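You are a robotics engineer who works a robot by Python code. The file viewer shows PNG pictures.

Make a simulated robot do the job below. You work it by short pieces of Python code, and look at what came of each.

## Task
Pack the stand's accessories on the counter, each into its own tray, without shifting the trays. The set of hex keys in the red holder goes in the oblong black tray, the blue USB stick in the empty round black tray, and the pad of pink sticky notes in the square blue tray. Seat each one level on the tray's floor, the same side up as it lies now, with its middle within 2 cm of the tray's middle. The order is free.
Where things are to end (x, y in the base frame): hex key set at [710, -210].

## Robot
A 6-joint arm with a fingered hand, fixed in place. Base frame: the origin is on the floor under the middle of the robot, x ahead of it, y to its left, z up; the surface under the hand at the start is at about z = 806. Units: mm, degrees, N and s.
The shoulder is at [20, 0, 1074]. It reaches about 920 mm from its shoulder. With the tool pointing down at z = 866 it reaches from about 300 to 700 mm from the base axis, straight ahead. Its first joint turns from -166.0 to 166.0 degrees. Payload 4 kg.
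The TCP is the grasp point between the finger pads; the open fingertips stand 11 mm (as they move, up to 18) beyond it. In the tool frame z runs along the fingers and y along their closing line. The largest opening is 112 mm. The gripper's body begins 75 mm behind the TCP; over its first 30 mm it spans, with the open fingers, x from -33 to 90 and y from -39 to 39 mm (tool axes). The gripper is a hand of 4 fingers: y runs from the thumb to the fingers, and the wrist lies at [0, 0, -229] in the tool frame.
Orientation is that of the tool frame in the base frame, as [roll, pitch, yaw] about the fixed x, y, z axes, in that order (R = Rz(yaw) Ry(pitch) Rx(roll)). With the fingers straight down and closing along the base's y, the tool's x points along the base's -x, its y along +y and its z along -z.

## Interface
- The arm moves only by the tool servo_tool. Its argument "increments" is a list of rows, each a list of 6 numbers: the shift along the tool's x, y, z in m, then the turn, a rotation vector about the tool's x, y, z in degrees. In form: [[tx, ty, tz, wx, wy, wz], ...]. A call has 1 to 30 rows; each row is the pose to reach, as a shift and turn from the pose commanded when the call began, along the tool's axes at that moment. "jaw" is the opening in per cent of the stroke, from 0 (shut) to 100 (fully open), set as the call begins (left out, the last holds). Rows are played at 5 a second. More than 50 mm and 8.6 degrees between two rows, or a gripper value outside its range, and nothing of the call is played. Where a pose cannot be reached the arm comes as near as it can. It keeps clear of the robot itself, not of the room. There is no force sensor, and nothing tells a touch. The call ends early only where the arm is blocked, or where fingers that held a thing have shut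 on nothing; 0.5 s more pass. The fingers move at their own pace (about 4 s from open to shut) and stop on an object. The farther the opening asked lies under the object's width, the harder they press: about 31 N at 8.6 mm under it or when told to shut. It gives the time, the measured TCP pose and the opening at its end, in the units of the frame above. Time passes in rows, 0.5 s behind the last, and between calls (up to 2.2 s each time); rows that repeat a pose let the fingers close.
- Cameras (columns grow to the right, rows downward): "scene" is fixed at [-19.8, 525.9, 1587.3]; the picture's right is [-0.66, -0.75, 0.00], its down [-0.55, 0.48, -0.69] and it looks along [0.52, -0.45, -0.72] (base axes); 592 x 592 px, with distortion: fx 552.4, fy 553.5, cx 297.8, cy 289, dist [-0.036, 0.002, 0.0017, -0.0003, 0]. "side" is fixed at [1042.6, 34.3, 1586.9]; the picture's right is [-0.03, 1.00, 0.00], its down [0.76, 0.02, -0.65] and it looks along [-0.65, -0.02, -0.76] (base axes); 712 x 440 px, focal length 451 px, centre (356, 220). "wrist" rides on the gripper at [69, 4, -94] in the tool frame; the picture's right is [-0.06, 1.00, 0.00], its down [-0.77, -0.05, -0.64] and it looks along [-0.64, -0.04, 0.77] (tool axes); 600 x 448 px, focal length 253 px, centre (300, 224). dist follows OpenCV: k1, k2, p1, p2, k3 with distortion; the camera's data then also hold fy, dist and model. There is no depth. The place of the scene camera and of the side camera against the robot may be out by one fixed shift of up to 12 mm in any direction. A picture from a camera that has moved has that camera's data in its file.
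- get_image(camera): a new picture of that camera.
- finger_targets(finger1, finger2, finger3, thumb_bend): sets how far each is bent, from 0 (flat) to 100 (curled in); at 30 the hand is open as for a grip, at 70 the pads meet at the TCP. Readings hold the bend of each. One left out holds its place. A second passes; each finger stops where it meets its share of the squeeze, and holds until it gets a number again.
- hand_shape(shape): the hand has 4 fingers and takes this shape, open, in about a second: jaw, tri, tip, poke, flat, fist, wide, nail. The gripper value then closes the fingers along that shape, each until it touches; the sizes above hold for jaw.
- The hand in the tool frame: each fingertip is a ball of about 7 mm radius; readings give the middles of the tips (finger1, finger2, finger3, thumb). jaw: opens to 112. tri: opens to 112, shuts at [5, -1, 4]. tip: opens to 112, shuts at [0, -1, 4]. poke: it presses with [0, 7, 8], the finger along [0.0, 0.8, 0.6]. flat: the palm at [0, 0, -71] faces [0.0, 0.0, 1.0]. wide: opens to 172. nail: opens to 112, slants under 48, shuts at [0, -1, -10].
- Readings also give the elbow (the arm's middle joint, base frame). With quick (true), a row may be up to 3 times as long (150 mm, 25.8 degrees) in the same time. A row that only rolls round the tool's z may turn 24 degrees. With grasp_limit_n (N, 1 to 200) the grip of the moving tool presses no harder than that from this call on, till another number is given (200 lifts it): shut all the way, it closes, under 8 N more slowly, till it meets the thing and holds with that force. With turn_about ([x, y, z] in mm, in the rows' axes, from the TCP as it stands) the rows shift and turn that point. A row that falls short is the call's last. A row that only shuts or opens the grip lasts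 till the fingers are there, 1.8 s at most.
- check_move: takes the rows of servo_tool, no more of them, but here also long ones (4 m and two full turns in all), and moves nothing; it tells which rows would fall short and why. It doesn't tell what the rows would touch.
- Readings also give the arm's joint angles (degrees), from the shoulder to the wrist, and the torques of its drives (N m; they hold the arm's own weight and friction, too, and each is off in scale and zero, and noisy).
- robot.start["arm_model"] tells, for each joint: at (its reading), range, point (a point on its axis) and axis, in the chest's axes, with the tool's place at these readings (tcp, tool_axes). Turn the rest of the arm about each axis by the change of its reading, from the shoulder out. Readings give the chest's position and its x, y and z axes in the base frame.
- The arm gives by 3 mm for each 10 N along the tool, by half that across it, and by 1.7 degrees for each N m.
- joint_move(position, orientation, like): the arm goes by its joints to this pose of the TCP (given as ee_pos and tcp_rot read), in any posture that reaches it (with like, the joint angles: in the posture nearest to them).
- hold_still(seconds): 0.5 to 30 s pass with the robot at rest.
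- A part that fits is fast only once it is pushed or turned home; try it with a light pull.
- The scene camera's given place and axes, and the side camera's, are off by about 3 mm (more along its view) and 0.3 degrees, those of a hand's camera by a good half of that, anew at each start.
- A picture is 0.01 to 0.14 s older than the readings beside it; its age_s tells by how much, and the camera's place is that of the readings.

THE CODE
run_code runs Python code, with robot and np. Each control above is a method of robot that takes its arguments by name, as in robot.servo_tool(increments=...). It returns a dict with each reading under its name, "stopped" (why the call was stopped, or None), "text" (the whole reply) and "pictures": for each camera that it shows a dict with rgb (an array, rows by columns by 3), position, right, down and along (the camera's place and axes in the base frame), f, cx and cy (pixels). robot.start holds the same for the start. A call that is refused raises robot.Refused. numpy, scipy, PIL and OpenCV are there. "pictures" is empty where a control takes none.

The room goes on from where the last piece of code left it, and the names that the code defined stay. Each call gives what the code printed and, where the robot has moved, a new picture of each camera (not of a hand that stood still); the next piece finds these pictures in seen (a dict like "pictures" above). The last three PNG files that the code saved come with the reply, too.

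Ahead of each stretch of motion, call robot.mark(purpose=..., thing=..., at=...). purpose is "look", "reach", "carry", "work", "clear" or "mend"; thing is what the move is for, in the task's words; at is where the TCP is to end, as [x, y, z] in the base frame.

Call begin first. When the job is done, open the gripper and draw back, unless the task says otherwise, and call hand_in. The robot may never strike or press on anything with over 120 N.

Request:
begin()

```text
The code runs in /workdir/runs/start0.
clock: 0.0
ee_pos: [386.6, -221.4, 1002.7]
tcp_rot: [-180.0, 0.0, -180.0]
grip_width: 111.9
shape: jaw
bend: [30.0, 30.0, 30.0, 30.0]
fingertips: [[18.5, 62.5, 4.7], [-0.2, 61.9, 4.9], [-19.1, 62.2, 5.1], [-0.6, -64.7, 2.3]]
joint angles: [31.2, 23.2, 0.0, 111.4, 0.0, 45.5, -121.2]
joint torques: [-0.44, -13.83, 0.2, -4.59, -0.02, 0.04, 0.15]
elbow: [180.8, -94.7, 1416.8]
chest position: [-0.1, 0.1, 1074.5]
chest axes: [[1.0, 0.0, 0.0], [0.0, 1.0, 0.0], [0.0, 0.0, 1.0]]
at 0 s; pictures: scene, wrist, side
```

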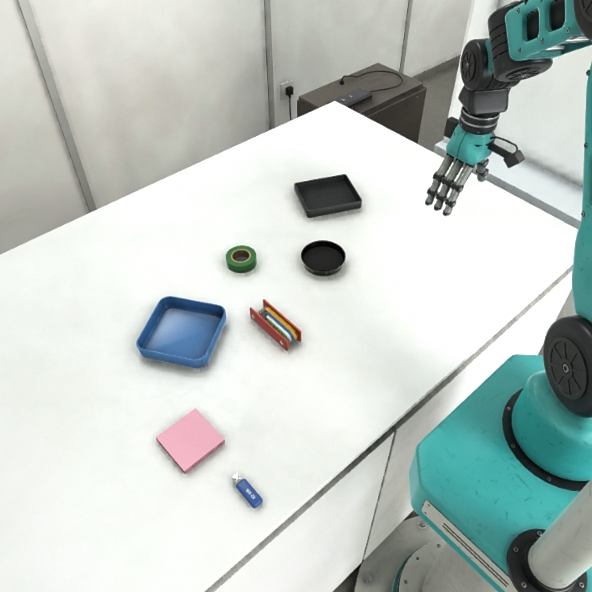

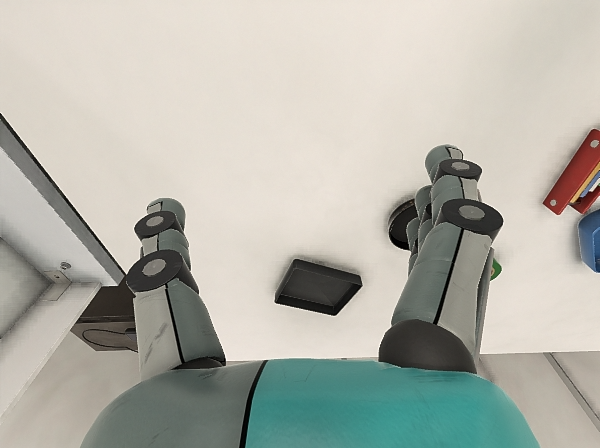

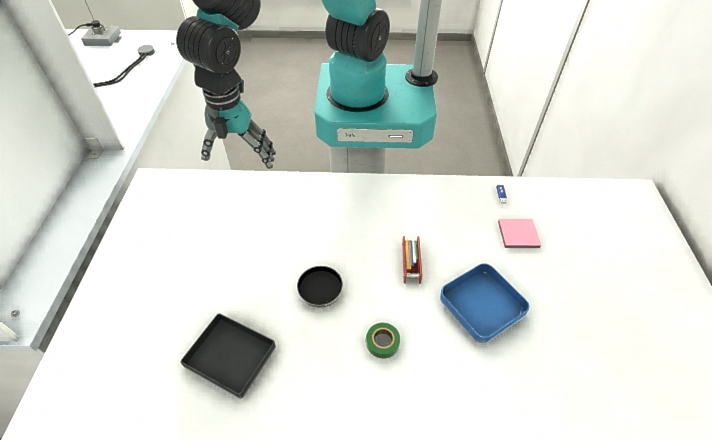

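```python
import numpy as np, cv2
from PIL import Image
s=robot.start
print({k:v for k,v in s.items() if k not in('pictures',)})
for c,p in s['pictures'].items():
    print(c,{k:v for k,v in p.items() if k!='rgb'})
def crop(p,box,name,sc=6):
    im=Image.fromarray(np.array(p['rgb']).astype(np.uint8)).crop(box)
    im=im.resize((im.width*sc,im.height*sc),Image.BICUBIC); im.save(name)
P0=s['pictures']
crop(P0['scene'],(120,230,360,400),'a.png',5)
crop(P0['side'],(380,170,560,360),'b.png',6)
crop(P0['scene'],(140,390,290,520),'c.png',7)
```

```text
{'stopped': None, 'text': 'clock: 0.0\nee_pos: [386.6, -221.4, 1002.7]\ntcp_rot: [-180.0, 0.0, -180.0]\ngrip_width: 111.9\nshape: jaw\nbend: [30.0, 30.0, 30.0, 30.0]\nfingertips: [[18.5, 62.5, 4.7], [-0.2, 61.9, 4.9], [-19.1, 62.2, 5.1], [-0.6, -64.7, 2.3]]\njoint angles: [31.2, 23.2, 0.0, 111.4, 0.0, 45.5, -121.2]\njoint torques: [-0.44, -13.83, 0.2, -4.59, -0.02, 0.04, 0.15]\nelbow: [180.8, -94.7, 1416.8]\nchest position: [-0.1, 0.1, 1074.5]\nchest axes: [[1.0, 0.0, 0.0], [0.0, 1.0, 0.0], [0.0, 0.0, 1.0]]', 'clock': 0.0, 'ee_pos': [386.6, -221.4, 1002.7], 'tcp_rot': [-180.0, 0.0, -180.0], 'grip_width': 111.9, 'shape': 'jaw', 'bend': [30.0, 30.0, 30.0, 30.0], 'fingertips': [[18.5, 62.5, 4.7], [-0.2, 61.9, 4.9], [-19.1, 62.2, 5.1], [-0.6, -64.7, 2.3]], 'joint angles': [31.2, 23.2, 0.0, 111.4, 0.0, 45.5, -121.2], 'joint torques': [-0.44, -13.83, 0.2, -4.59, -0.02, 0.04, 0.15], 'elbow': [180.8, -94.7, 1416.8], 'chest position': [-0.1, 0.1, 1074.5], 'chest axes': [[1.0, 0.0, 0.0], [0.0, 1.0, 0.0], [0.0, 0.0, 1.0]], 'arm_model': {'at': [31.22, 23.16, 0.0, 111.38, -0.01, 45.46, -121.21], 'range': [[-164.0, 164.0], [-84.0, 118.0], [0.0, 0.0], [2.0, 147.0], [-84.0, 84.0], [-115.0, 115.0], [-172.0, 172.0]], 'point': [[20.0, 0.0, -164.7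], [20.0, 0.0, 0.0], [59.2, -23.8, 107.1], [180.0, -97.0, 342.5], [338.8, -193.2, 212.0], [386.1, -221.9, 157.5], [386.1, -221.9, 87.5]], 'axis': [[0.0, 0.0, -1.0], [0.5184, 0.8552, 0.0], [0.0, 0.0, 0.0], [0.5184, 0.8552, 0.0], [-0.5999, 0.3636, -0.7127], [0.5182, 0.8552, 0.0002], [0.0, 0.0002, -1.0]], 'slides': [False, False, False, False, False, False, False], 'tcp': [386.1, -221.9, -71.2], 'tool_axes': [[-1.0, 0.0, 0.0], [0.0, 1.0, 0.0002], [0.0, 0.0002, -1.0]]}}
scene {'position': array([ -19.8,  525.9, 1587.3]), 'right': array([-0.6563, -0.7545,  0.    ]), 'down': array([-0.5467,  0.4756, -0.6891]), 'along': array([ 0.5199, -0.4523, -0.7246]), 'f': 552.4, 'cx': 297.8, 'cy': 289.0, 'fy': 553.5, 'dist': array([-0.036 ,  0.002 ,  0.0017, -0.0003,  0.    ]), 'model': 'radial', 'age_s': 0.021}
wrist {'position': array([ 316.4, -216.3, 1097.8]), 'right': array([ 0.0619,  0.9981, -0.0014]), 'down': array([ 0.7659, -0.0465,  0.6414]), 'along': array([ 0.6401, -0.0408, -0.7672]), 'f': 253.0, 'cx': 300.0, 'cy': 224.0, 'age_s': 0.035}
side {'position': array([1042.6,   34.3, 1586.9]), 'right': array([-0.0293,  0.9996,  0.    ]), 'down': array([ 0.7588,  0.0223, -0.6509]), 'along': array([-0.6507, -0.0191, -0.7591]), 'f': 451.0, 'cx': 356.0, 'cy': 220.0, 'age_s': 0.023}
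at 0 s; pictures: a.png, b.png, c.png
```

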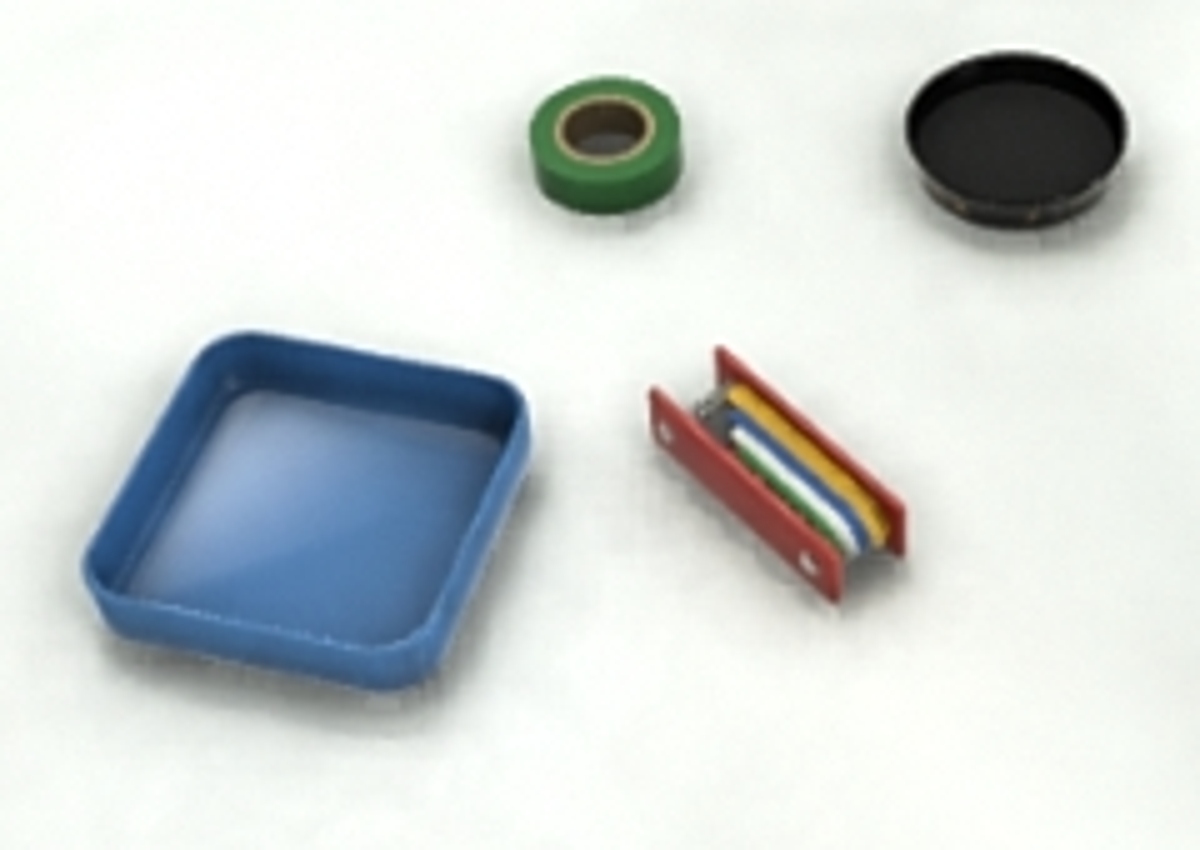

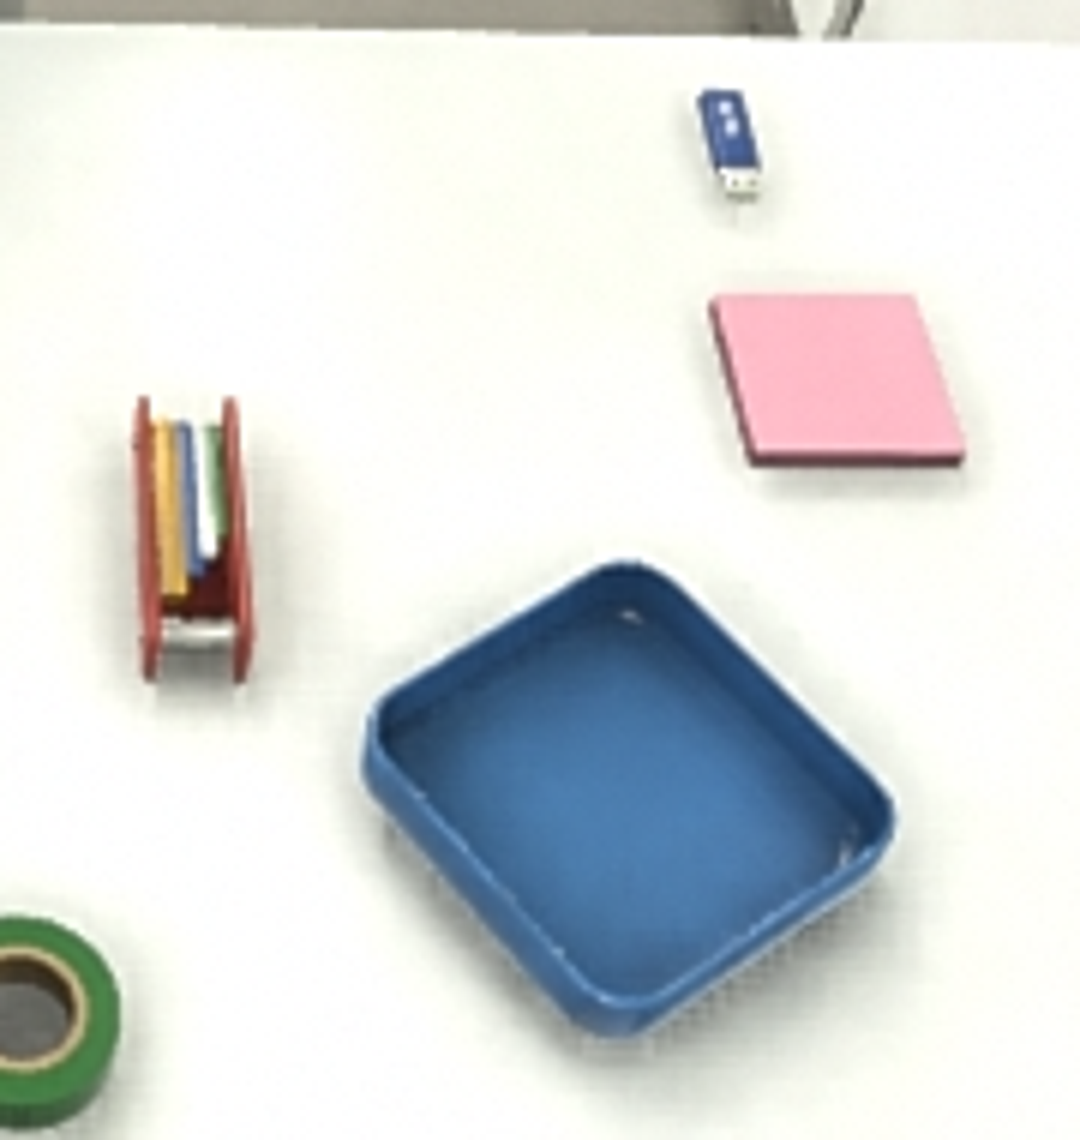

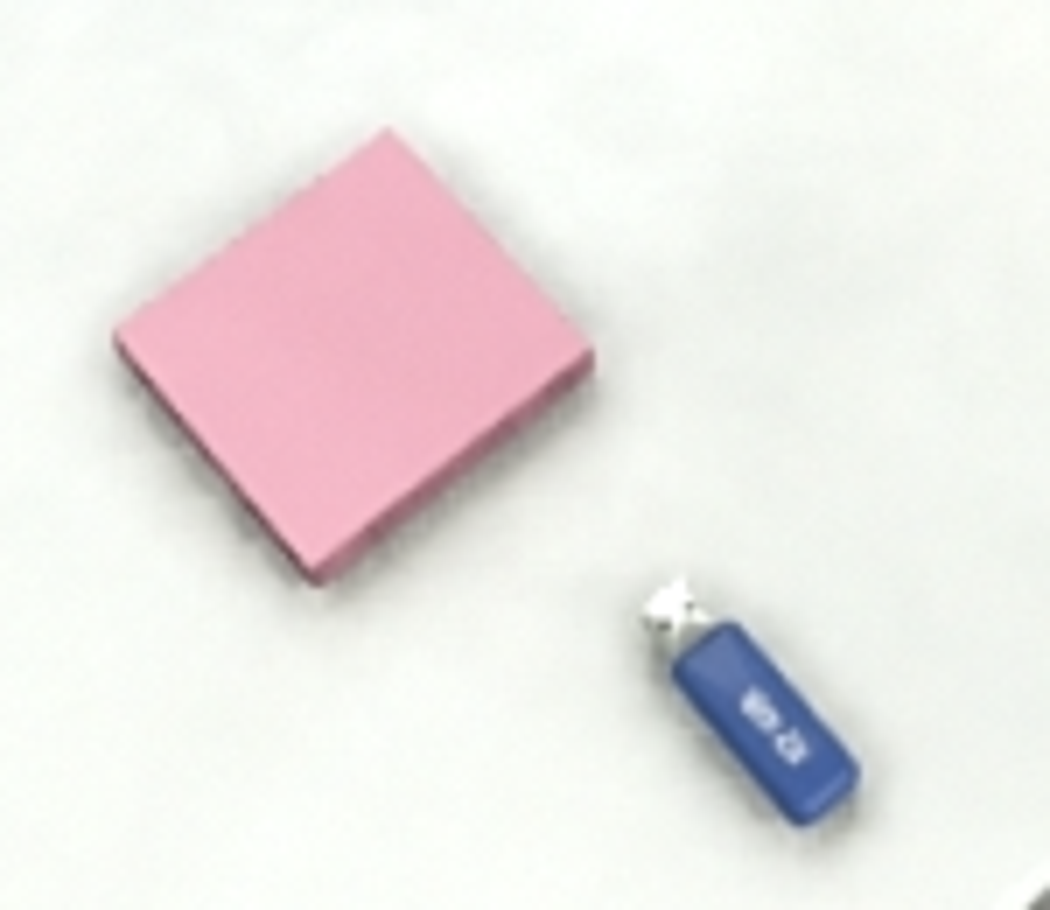

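```python
crop(P0['scene'],(280,160,380,290),'a.png',8)
crop(P0['side'],(170,250,360,410),'b.png',6)
crop(P0['wrist'],(250,100,600,330),'c.png',4)
def ray(p,uv):
    x=(uv[0]-p['cx'])/p['f']; y=(uv[1]-p['cy'])/p.get('fy',p['f'])
    if 'dist' in p:
        K=np.array([[p['f'],0,p['cx']],[0,p['fy'],p['cy']],[0,0,1]])
        x,y=cv2.undistortPoints(np.array([[uv]],float),K,np.array(p['dist']))[0,0]
    d=np.array(p['along'])+x*np.array(p['right'])+y*np.array(p['down'])
    return np.array(p['position'],float),d/np.linalg.norm(d)
def onz(p,uv,z):
    o,d=ray(p,uv); return o+d*(z-o[2])/d[2]
def tri(*obs):
    A=np.zeros((3,3));b=np.zeros(3);rs=[ray(p,uv) for p,uv in obs]
    for o,d in rs:
        M=np.eye(3)-np.outer(d,d);A+=M;b+=M@o
    X=np.linalg.solve(A,b)
    return X.round(1),[round(float(np.linalg.norm(np.cross(X-o,d))),1) for o,d in rs]
def proj(p,X):
    v=np.array(X,float)-p['position']
    z=v@p['along'];x=v@p['right']/z;y=v@p['down']/z
    if 'dist' in p:
        k1,k2,p1,p2,k3=p['dist'];r2=x*x+y*y;k=1+k1*r2+k2*r2*r2
        x,y=x*k+2*p1*x*y+p2*(r2+2*x*x),y*k+p1*(r2+2*y*y)+2*p2*x*y
    return np.stack([p['cx']+p['f']*x,p['cy']+p.get('fy',p['f'])*y],-1)
def c(box,sc,u,v): return (box[0]+u/sc-0.5,box[1]+v/sc-0.5)
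SC,SD=P0['scene'],P0['side']
cs=lambda u,v:c((140,390),7,u,v); ca=lambda u,v:c((120,230),5,u,v); cb=lambda u,v:c((380,170),6,u,v)
print('pad')
for a,b in [((388,127),(756,450)),((113,332),(966,454)),((316,568),(914,295)),((595,347),(716,295))]:
    print(tri((SC,cs(*a)),(SD,cb(*b))))
print('hex')
for a,b in [((722,346),(151,652)),((655,387),(244,655)),((842,560),(231,397)),((906,508),(143,397))]:
    print(tri((SC,ca(*a)),(SD,cb(*b))))
print('usb')
for a,b in [((773,728),(728,118)),((703,640),(738,167)),((832,792),(721,90))]:
    print(tri((SC,cs(*a)),(SD,cb(*b))))
```

```text
pad
(array([443.1, 339.6, 816.9]), [1.6, 1.6])
(array([440.9, 414.7, 814.9]), [0.9, 0.9])
(array([365.5, 411.9, 815.2]), [0.0, 0.0])
(array([368.3, 337.3, 815.8]), [0.1, 0.1])
hex
(array([544.9, 117.1, 831.5]), [0.8, 0.8])
(array([545.1, 148.1, 831.3]), [1.0, 1.0])
(array([437.7, 149.7, 833.8]), [0.7, 0.7])
(array([439.7, 118.3, 835.1]), [0.9, 0.9])
usb
(array([274.6, 359.4, 815.6]), [0.9, 0.9])
(array([299.8, 358.8, 814. ]), [0.6, 0.6])
(array([257.1, 359.1, 814.4]), [0.0, 0.0])
at 0 s; pictures: a.png, b.png, c.png
```

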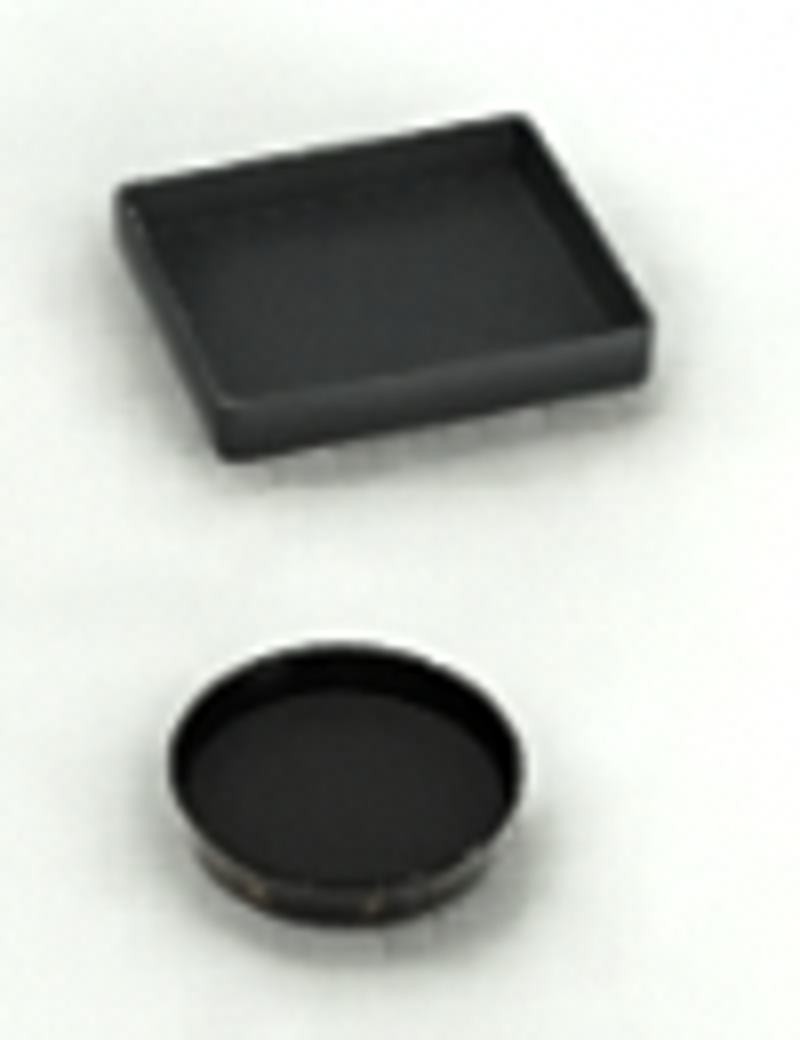

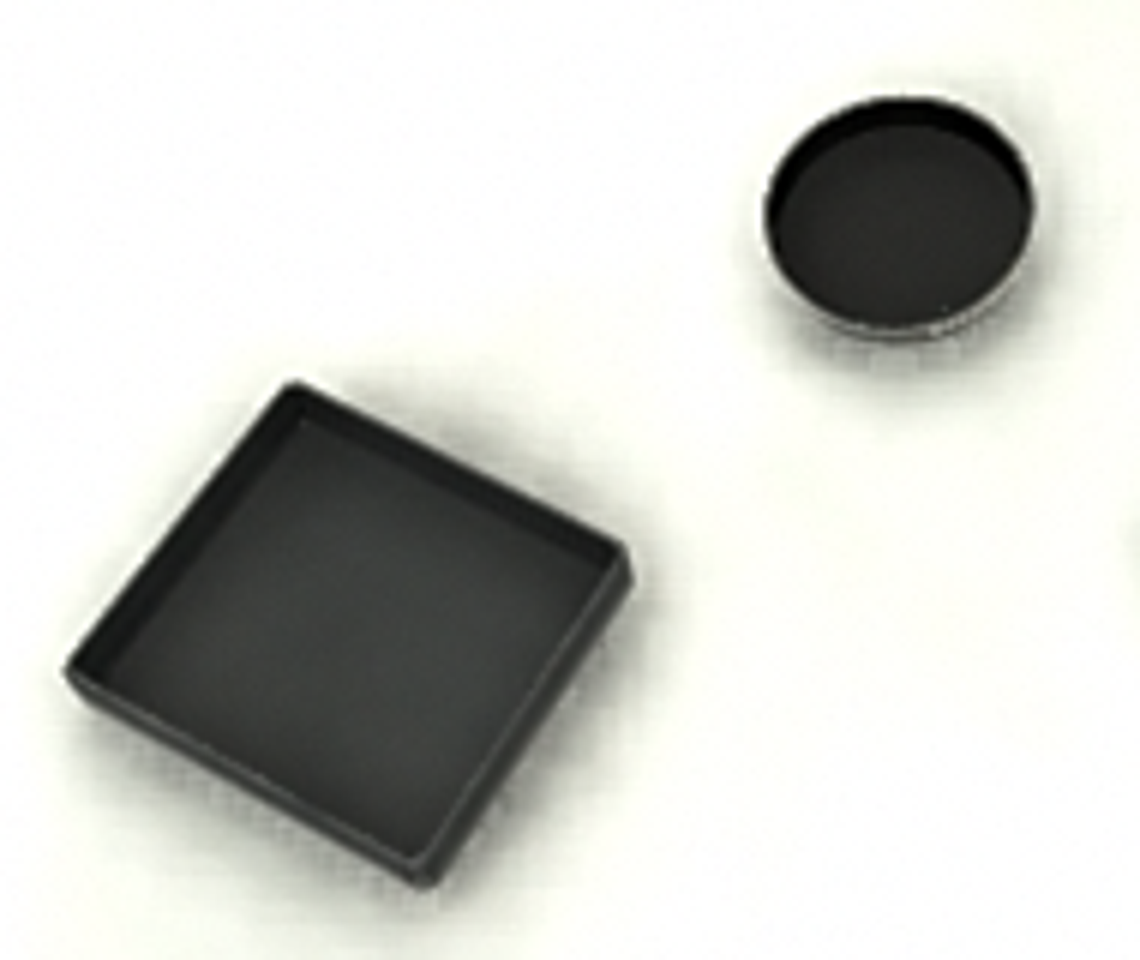

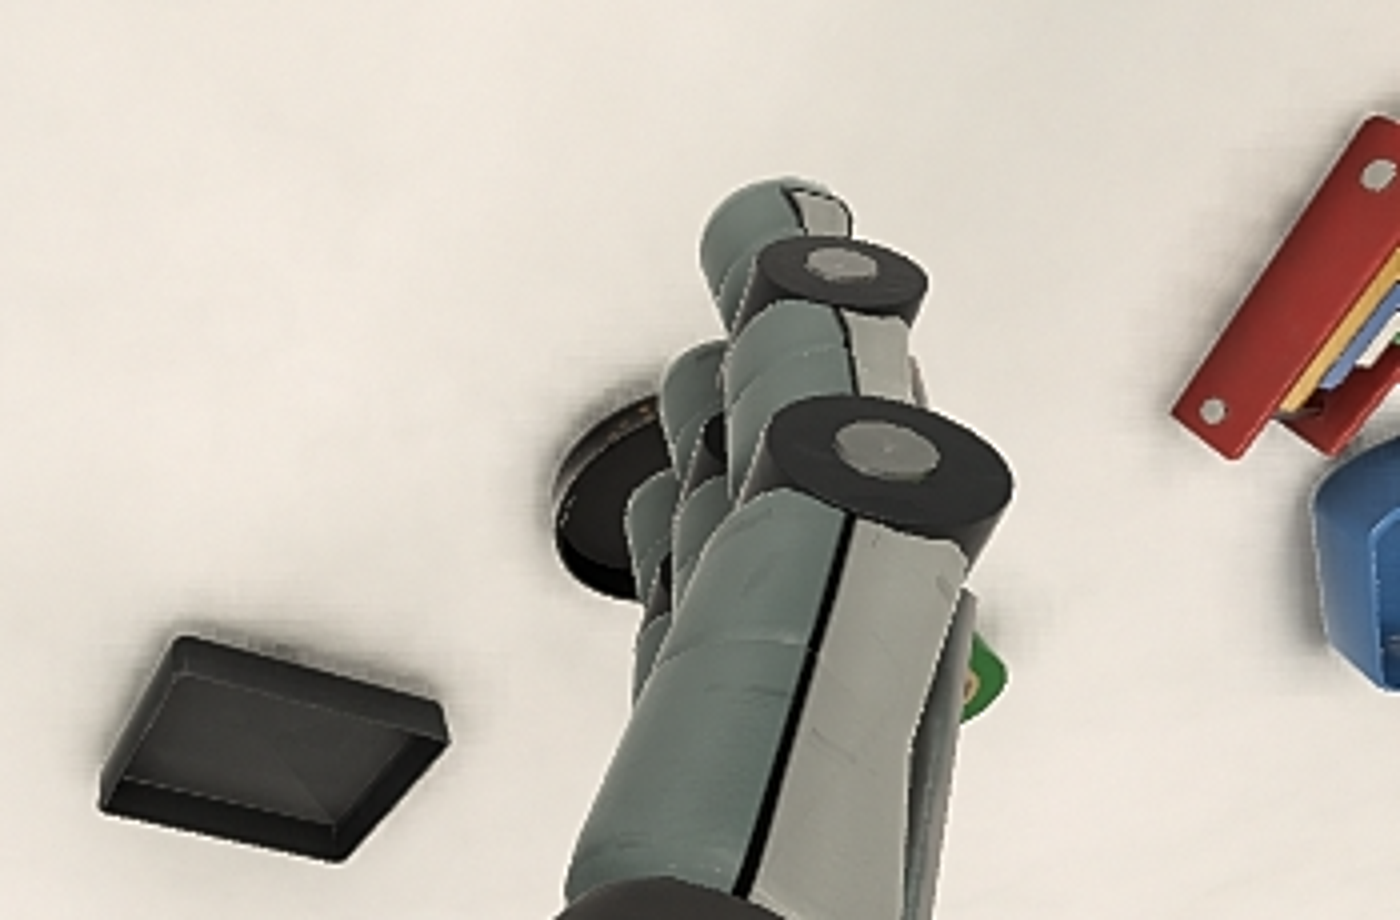

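```python
ca2=lambda u,v:c((280,160),8,u,v); cb2=lambda u,v:c((170,250),6,u,v); cw=lambda u,v:c((250,100),4,u,v)
W0=P0['wrist']
print('oblong')
for a,b,w in [((118,188),(421,869),(343,864)),((525,113),(65,670),(98,808)),((654,323),(292,379),(180,672)),((224,406),(624,543),(451,741))]:
    X,e=tri((SC,ca2(*a)),(SD,cb2(*b)));print(X,e,onz(W0,cw(*w),X[2]).round(1), tri((SD,cb2(*b)),(W0,cw(*w))),tri((SC,ca2(*a)),(W0,cw(*w))))
print('round',tri((SC,ca2(347,765)),(SD,cb2(900,212))))
for z in (825,830):
  print([onz(SD,cb2(*q),z).round(1) for q in [(762,214),(1037,205),(905,93),(893,331)]])
  print([onz(SC,ca2(*q),z).round(1) for q in [(167,765),(527,765),(340,641),(352,891)]])
print('hex corner', tri((SC,ca(722,346)),(W0,cw(1233,463))),tri((SD,cb(151,652)),(W0,cw(1233,463))),onz(W0,cw(1233,463),832),onz(W0,cw(1170,413),806))
print('hex bottoms',tri((SC,ca(836,604)),(SD,cb(231,397))), onz(SC,ca(836,604),806),onz(SC,ca(903,558),806),onz(SD,cb(150,683),806),onz(SD,cb(241,685),806))
crop(P0['scene'],(410,120,540,230),'a.png',8)
crop(P0['side'],(185,90,295,180),'b.png',10)
from scipy.spatial.transform import Rotation as Rot
def RM(rpy): return Rot.from_euler('xyz',rpy,degrees=True).as_matrix()
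tips=np.array(s['ee_pos'])+np.array(s['fingertips'])@RM(s['tcp_rot']).T
print(tips)
print((proj(SC,tips)+.5-(410,120))*8)
print((proj(SD,tips)+.5-(185,90))*10)
```

```text
oblong
[ 782.5 -163.9  831.9] [2.3, 2.3] [ 776.1 -175.9  831.9] (array([ 780.5, -171.4,  828.1]), [4.2, 4.2]) (array([ 797.2, -173.7,  818.9]), [0.7, 0.7])
[ 730.  -277.   834.3] [2.5, 2.5] [ 717.4 -289.1  834.3] (array([ 725.4, -286.8,  827.4]), [4.1, 4.1]) (array([ 749.5, -295. ,  813.8]), [0.5, 0.5])
[ 634.4 -233.3  834.1] [2.3, 2.3] [ 625.7 -244.6  834.1] (array([ 630.1, -241.4,  828.9]), [3.8, 3.8]) (array([ 647.9, -246.8,  816.7]), [1.2, 1.2])
[ 686.1 -120.8  832.9] [3.8, 3.8] [ 678.8 -132.7  832.9] (array([ 682.9, -128.3,  829. ]), [3.3, 3.3]) (array([ 699. , -128.2,  818.6]), [0.4, 0.4])
round (array([563.2, -50.4, 827.2]), [1.7, 1.7])
[array([562.9, -97.7, 825. ]), array([556.7,  -7.1, 825. ]), array([513.1, -54.4, 825. ]), array([605.3, -50.8, 825. ])]
[array([594.9, -15.8, 825. ]), array([535.2, -84.6, 825. ]), array([600.9, -80.9, 825. ]), array([531. , -20.3, 825. ])]
[array([566. , -96.8, 830. ]), array([559.9,  -6.8, 830. ]), array([516.6, -53.8, 830. ]), array([608.2, -50.2, 830. ])]
[array([590.9, -12.3, 830. ]), array([531.6, -80.6, 830. ]), array([596.9, -76.9, 830. ]), array([527.4, -16.7, 830. ])]
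hex corner (array([546.9, 116.5, 828.7]), [0.2, 0.2]) (array([544.8, 115.6, 830.6]), [1.2, 1.2]) [543.83772561 112.29844123 832.        ] [541.69704407 109.34829177 806.        ]
hex bottoms (array([430.3, 154.5, 822.3]), [4.2, 4.2]) [441.17801158 150.8378353  806.        ] [441.10395254 119.45838383 806.        ] [540.09670543 118.33678146 806.        ] [539.99124061 149.15138891 806.        ]
[[ 368.1 -158.9  998. ]
 [ 386.8 -159.5  997.8]
 [ 405.7 -159.2  997.6]
 [ 387.2 -286.1 1000.4]]
[[335.46149491 738.01315481]
 [267.69858477 696.2529594 ]
 [197.96441678 656.61094531]
 [616.8741263  462.40270255]]
[[836.13946816 631.74066883]
 [818.21985715 696.05046299]
 [804.30496591 762.94703655]
 [168.15721748 674.53760363]]
at 0 s; pictures: a.png, b.png
```

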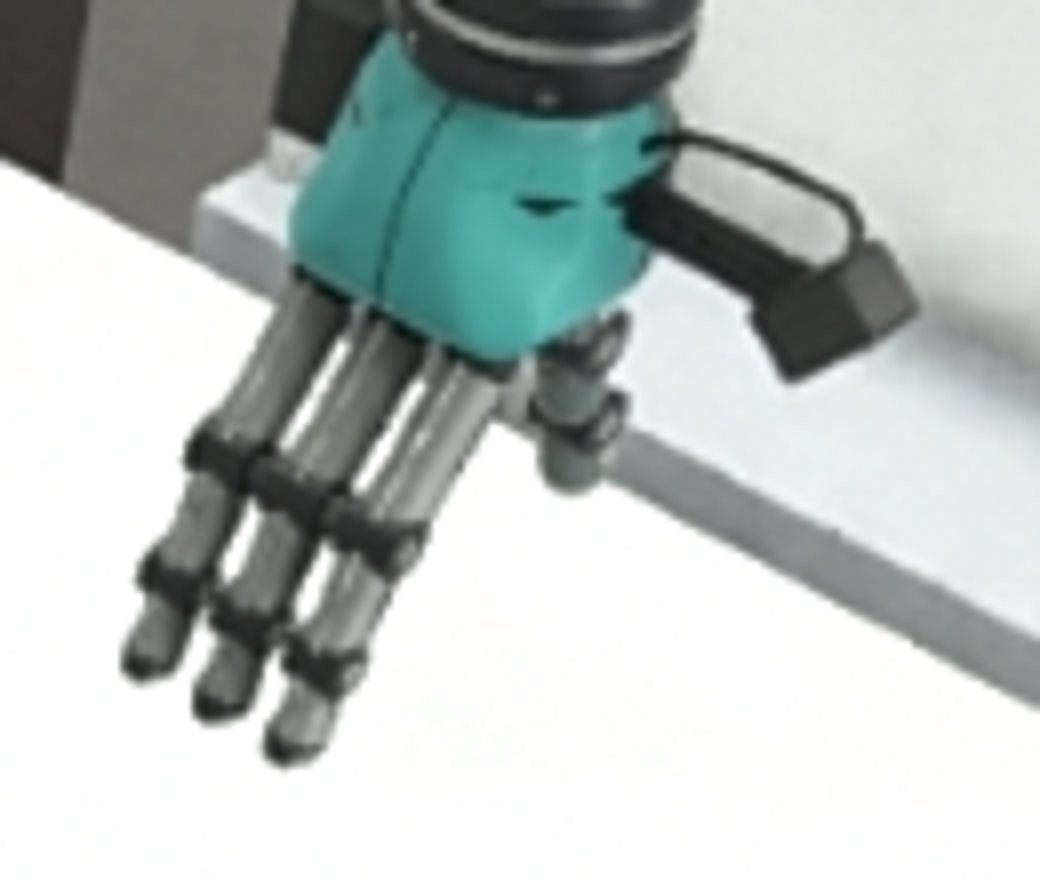

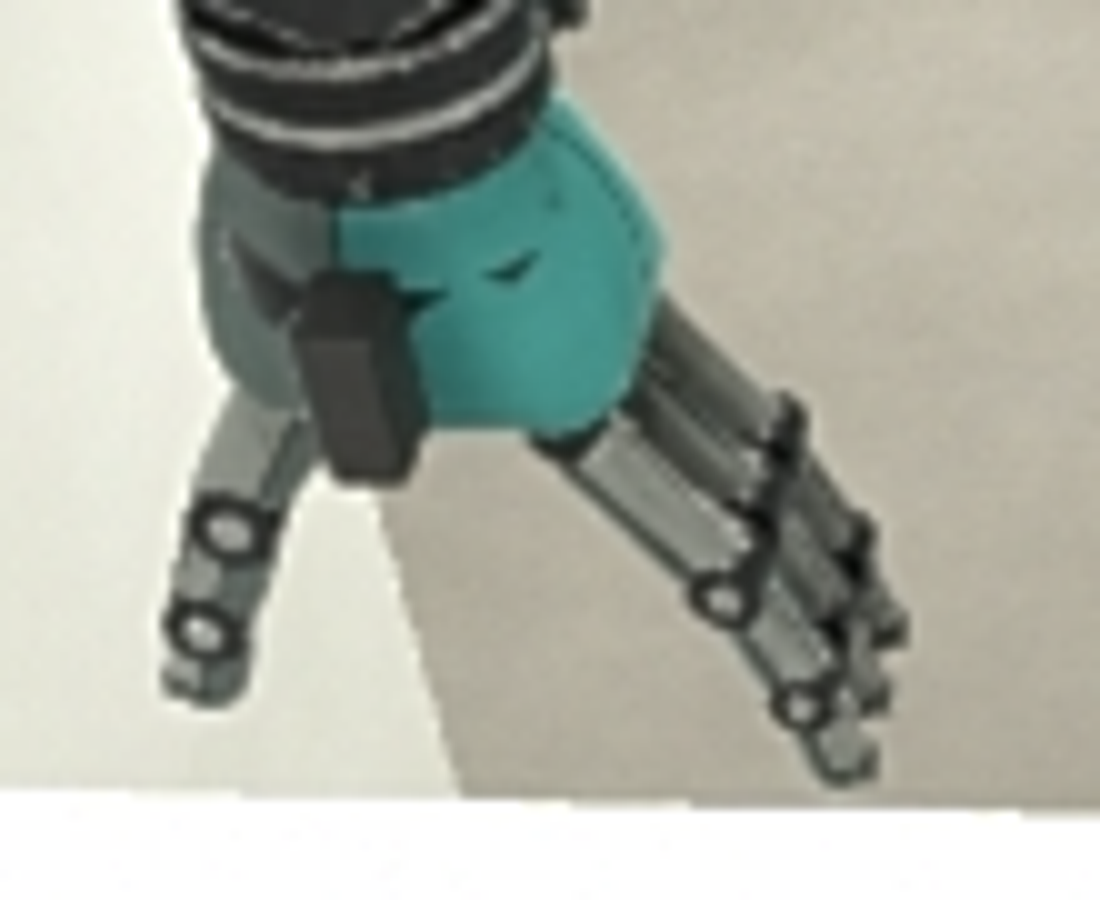

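```python
from scipy.optimize import least_squares
ch=lambda u,v:c((410,120),8,u,v); cd=lambda u,v:c((185,90),10,u,v)
PICS={'SC':('scene',SC),'SD':('side',SD),'W0':('wrist',W0)}
OBS=[] # (pic, name, uv, sigma)
KNOWN={}
for i,(a,b) in enumerate([((297,735),(875,622)),((225,692),(857,688)),((152,652),(843,755)),((572,462),(208,675))]):
    KNOWN['t%d'%i]=tips[i]; OBS+=[('SC','t%d'%i,ch(*a),.8),('SD','t%d'%i,cd(*b),.8)]
for i,(a,b) in enumerate([((388,127),(756,450)),((113,332),(966,454)),((316,568),(914,295)),((595,347),(716,295))]):
    OBS+=[('SC','pad%d'%i,cs(*a),.5),('SD','pad%d'%i,cb(*b),.5)]
for i,(a,b) in enumerate([((722,346),(151,652)),((655,387),(244,655)),((842,560),(231,397)),((906,508),(143,397))]):
    OBS+=[('SC','hex%d'%i,ca(*a),.8),('SD','hex%d'%i,cb(*b),.8)]
OBS+=[('W0','hex0',cw(1235,460),1)]
for i,(a,b) in enumerate([((773,728),(728,118)),((703,640),(738,167)),((832,792),(721,90))]):
    OBS+=[('SC','usb%d'%i,cs(*a),.7),('SD','usb%d'%i,cb(*b),.7)]
for i,(a,b,w) in enumerate([((120,190),(421,867),(342,861)),((523,116),(68,670),(101,806)),((651,323),(292,382),(180,672)),((224,404),(621,544),(448,741))]):
    OBS+=[('SC','ob%d'%i,ca2(*a),.7),('SD','ob%d'%i,cb2(*b),.7),('W0','ob%d'%i,cw(*w),.7)]
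def corr(kind,p,x):
    q=dict(p); i={'scene':3,'side':9,'wrist':15}[kind]
    B=np.array([p['right'],p['down'],p['along']],float).T
    q['position']=np.array(p['position'])+B@x[i:i+3]+(x[:3] if kind!='wrist' else 0)
    B=B@Rot.from_rotvec(np.radians(x[i+3:i+6])).as_matrix()
    q['right'],q['down'],q['along']=B.T
    return q
PRI=np.array([7]*3+[2,2,4,.25,.25,.25]*2+[1.2,1.2,2,.15,.15,.15])
def BA(extra=None):
    names=sorted({o[1] for o in OBS if o[1] not in KNOWN})
    X0=[tri(*[(PICS[o[0]][1],o[2]) for o in OBS if o[1]==n])[0] for n in names]
    def f(v):
        x=v[:21];P=dict(zip(names,v[21:].reshape(-1,3)));P.update(KNOWN)
        C={k:corr(*PICS[k],x) for k in PICS}
        r=[x/PRI]+[(proj(C[k],P[n])-uv)/sg for k,n,uv,sg in OBS]
        if extra: r.append(extra(P,C))
        return np.concatenate(r)
    r=least_squares(f,np.r_[np.zeros(21),np.ravel(X0)])
    print('cost',r.cost,'n',len(r.fun)-len(r.x),'max',np.abs(r.fun).max().round(2));print(r.x[:21].round(2))
    return r.x[:21],dict(zip(names,r.x[21:].reshape(-1,3)))
XC,PT=BA()
np.set_printoptions(suppress=True,precision=2,linewidth=150)
for k,v in PT.items():print(k,v.round(1))
SCc,SDc=corr('scene',SC,XC),corr('side',SD,XC)

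R0=RM([180,0,180])
def Rz(a):return Rot.from_euler('z',a,degrees=True).as_matrix()
def Rx(a):return Rot.from_euler('x',a,degrees=True).as_matrix()
def Ry(a):return Rot.from_euler('y',a,degrees=True).as_matrix()
CMD=[np.array([386.3,-221.7,1003.0]),R0.copy()]
def rows_of(poses):
    p0,Rr=CMD
    return [list(map(float,np.r_[Rr.T@(p-p0)/1000,np.degrees(Rot.from_matrix(Rr.T@R).as_rotvec())])) for p,R in poses]
for t in (6,8,10):
    r=robot.check_move(increments=rows_of([(np.array([488,127,900.]),Rx(t)@R0),(np.array([600,-40,900.]),Rz(-57)@Rx(t)@R0),(np.array([705,-207,880.]),Rz(-115)@Rx(t)@R0),(np.array([705,-207,826.]),Rz(-115)@Rx(t)@R0)]))
    print(t,r['text'])
```

```text
cost 9.613267844169172 n 41 max 1.34
[-0.35 -4.85 -0.03  0.22  0.35 -0.58 -0.06  0.28  0.25 -0.47  0.19 -1.39
 -0.06 -0.11 -0.13  0.41 -0.22  2.06  0.01 -0.   -0.09]
hex0 [542.2 110.5 830.4]
hex1 [543.1 140.3 828.1]
hex2 [435.3 142.  830.5]
hex3 [437.2 110.6 831.6]
ob0 [ 780.5 -174.7  826. ]
ob1 [ 727.5 -288.6  826.2]
ob2 [ 632.6 -244.5  827.4]
ob3 [ 684.4 -131.9  827.5]
pad0 [441.4 332.7 814.6]
pad1 [439.4 407.9 813.1]
pad2 [363.8 405.  813.3]
pad3 [366.3 330.3 813.4]
usb0 [272.6 353.1 813. ]
usb1 [297.8 352.3 811.5]
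usb2 [254.9 352.4 811.8]
6 every row is in reach
fingertips at the last pose, as now bent (base frame): [[769.0, -216.0, 828.0], [761.0, -233.0, 828.0], [753.0, -251.0, 828.0], [647.0, -180.0, 816.0]]
8 every row is in reach
fingertips at the last pose, as now bent (base frame): [[769.0, -216.0, 830.0], [761.0, -233.0, 830.0], [753.0, -251.0, 830.0], [648.0, -181.0, 814.0]]
10 every row is in reach
fingertips at the last pose, as now bent (base frame): [[769.0, -216.0, 832.0], [761.0, -233.0, 832.0], [753.0, -251.0, 832.0], [648.0, -181.0, 812.0]]
at 0 s; pictures: scene, wrist, side
```

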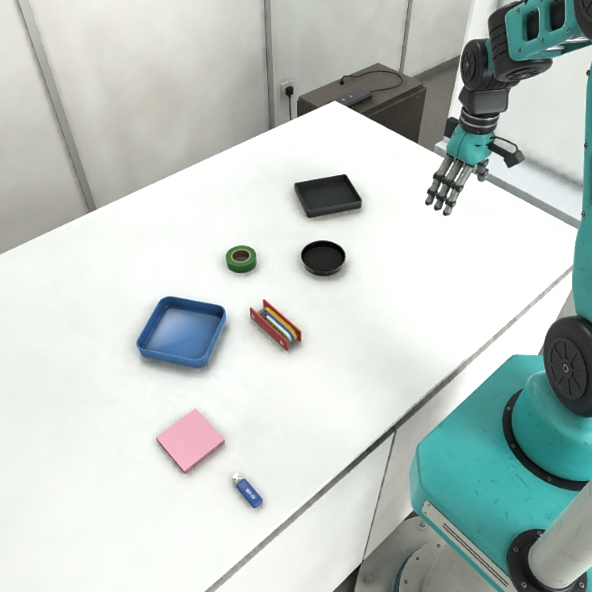

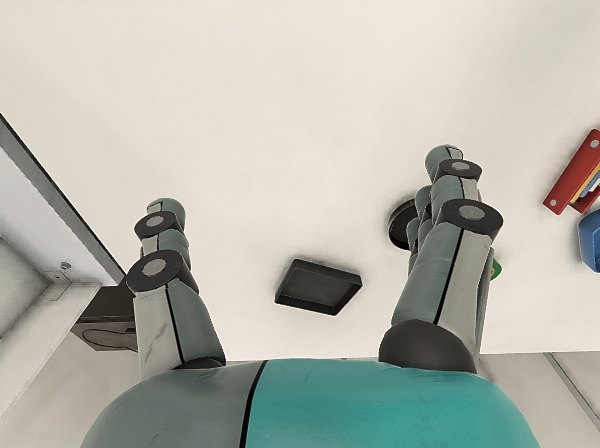

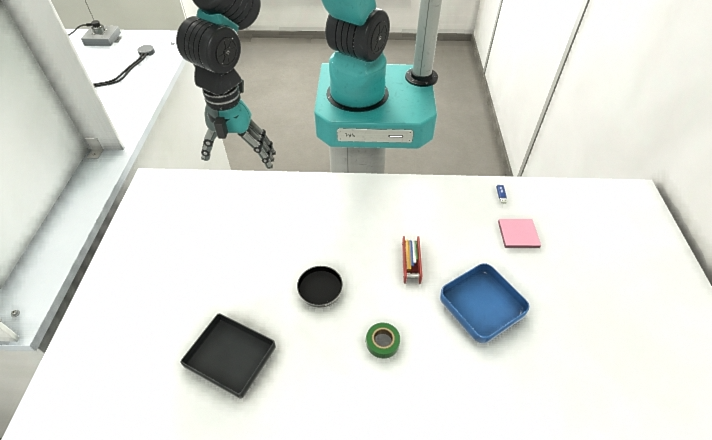

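```python
from scipy.spatial.transform import Slerp
from scipy.special import comb
def path(ctrl,R1,step=42,rstep=7.5,rwin=(0,1),nmin=2):
    """Bezier from the commanded pose through control points, eased in and out"""
    P=np.array([CMD[0]]+[np.array(q,float) for q in ctrl]);n=len(P)-1
    t=np.linspace(0,1,600)[:,None]
    C=sum(comb(n,i)*t**i*(1-t)**(n-i)*P[i] for i in range(n+1))
    L=np.r_[0,np.cumsum(np.linalg.norm(np.diff(C,axis=0),axis=1))]+np.linspace(0,1e-6,600)
    sl=Slerp([0,1],Rot.from_matrix([CMD[1],R1]))
    for N in range(nmin,31):
        u=np.arange(N+1)/N
        vv=np.minimum(1,np.minimum(u[:-1]+.5/N,1-u[:-1]-.5/N)/.3); e=np.r_[0,np.cumsum(vv)]/vv.sum()
        ps=np.stack([np.interp(e*L[-1],L,C[:,k]) for k in range(3)],1)
        Rs=sl(np.clip((e-rwin[0])/(rwin[1]-rwin[0]),0,1))
        if np.linalg.norm(np.diff(ps,axis=0),axis=1).max()<=step and np.degrees((Rs[:-1].inv()*Rs[1:]).magnitude()).max()<=rstep:break
    return [(ps[i],Rs[i].as_matrix()) for i in range(1,N+1)]
def go(poses,check=True,**kw):
    rows=rows_of(poses)
    if check:
        t=robot.check_move(increments=rows)['text']
        if 'every row is in reach' not in t: raise RuntimeError(t)
    r=robot.servo_tool(increments=rows,**kw)
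    CMD[0],CMD[1]=np.array(poses[-1][0],float),poses[-1][1].copy()
    global LAST; LAST=r
    print('cmd',CMD[0],'stopped',r['stopped']);print('\n'.join(l for l in r['text'].split('\n') if not l.startswith(('chest','elbow'))))
    print('tips',tipsw(r).round(1).tolist())
    return r
def tipsw(r): return np.array(r['ee_pos'])+np.array(r['fingertips'])@RM(r['tcp_rot']).T
Rh=Rz(-0.5)@Rx(8)@R0
robot.mark(purpose='reach',thing='set of hex keys in the red holder',at=[489,126,826])
r=go(path([(470,100,960),(489,126,880)],Rh),jaw=52)
print(r['pictures'].keys())
```

```text
cmd [489. 126. 880.] stopped None
clock: 3.3
ee_pos: [489.2, 124.5, 878.1]
tcp_rot: [171.9, 0.1, 179.7]
grip_width: 57.3
shape: jaw
bend: [49.0, 49.0, 49.0, 50.0]
fingertips: [[19.2, 35.7, 3.8], [0.1, 36.3, 3.1], [-19.4, 36.2, 4.0], [0.5, -37.1, 3.7]]
joint angles: [-9.7, 41.6, 0.0, 106.2, -9.2, 30.4, -75.2]
joint torques: [0.15, -17.83, 0.03, -3.7, -0.3, -0.1, 0.14]
joints allow a turn about the tool's z of: [240.0, -90.0]
tips [[470.2, 160.5, 879.3], [489.3, 160.9, 880.1], [508.8, 160.8, 879.3], [488.5, 88.3, 869.2]]
dict_keys([])
at 3 s; pictures: scene, wrist, side
```

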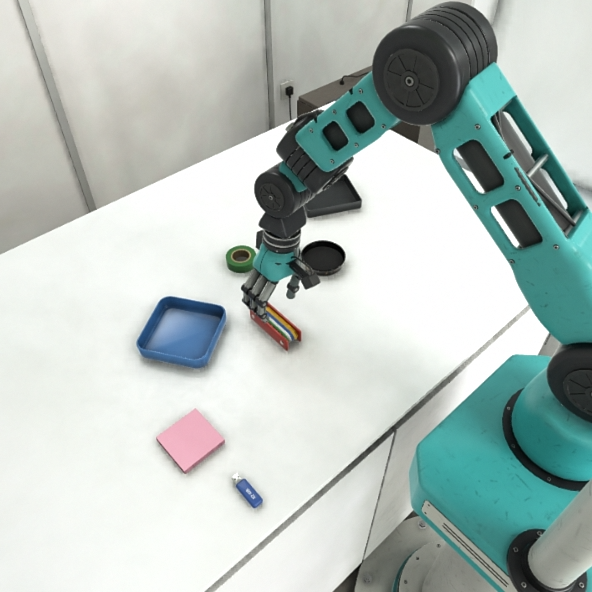

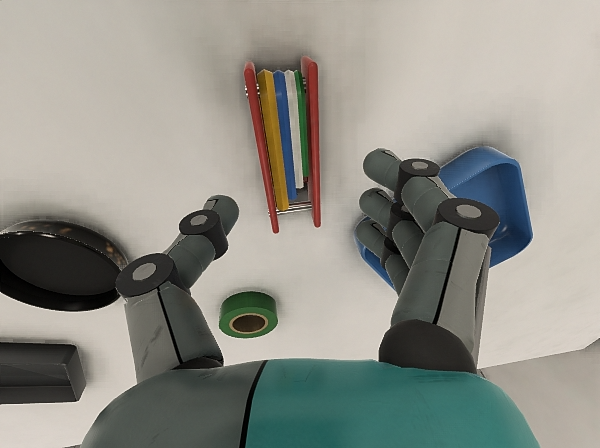

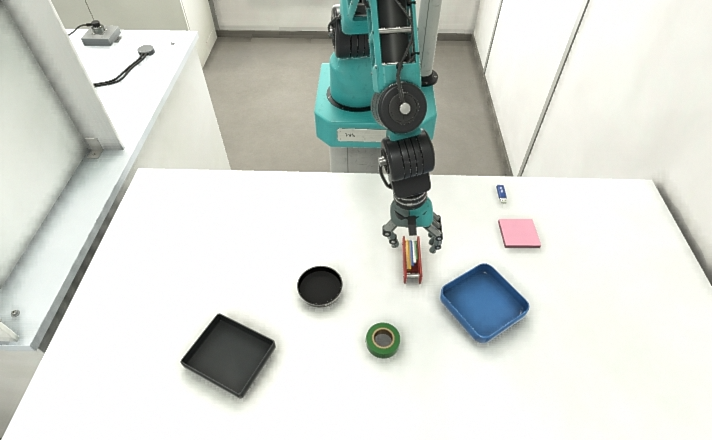

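```python
P1=seen; W1=P1['wrist']; print({k:v for k,v in W1.items() if k!='rgb'})
g=robot.get_image(camera='wrist'); print(g['text'])
crop(W1,(210,40,360,250),'a.png',6)
crop(P1['scene'],(225,240,335,360),'b.png',8)
crop(P1['side'],(365,200,465,295),'c.png',10)
T1=tipsw(g) if 'ee_pos' in g else tipsw(r)
print((proj(SCc,T1)+.5-(225,240))*8);print((proj(SDc,T1)+.5-(365,200))*10)
print((proj(corr('wrist',W1,XC),[PT['hex%d'%i] for i in range(4)])+.5-(210,40))*6)
```

```text
{'position': array([419.6, 118. , 972.4]), 'right': array([0.07, 0.99, 0.14]), 'down': array([ 0.76, -0.14,  0.63]), 'along': array([ 0.64,  0.06, -0.76]), 'f': 253.0, 'cx': 300.0, 'cy': 224.0, 'age_s': 0.038}
taken
[[328.33 620.  ]
 [270.1  567.13]
 [214.04 518.4 ]
 [530.68 438.82]]
[[659.81 347.15]
 [669.55 419.71]
 [676.22 501.16]
 [299.64 440.94]]
[[ 383.01 1152.19]
 [ 621.68 1111.96]
 [ 604.24   70.94]
 [ 202.96  141.81]]
at 3 s; pictures: a.png, b.png, c.png
```

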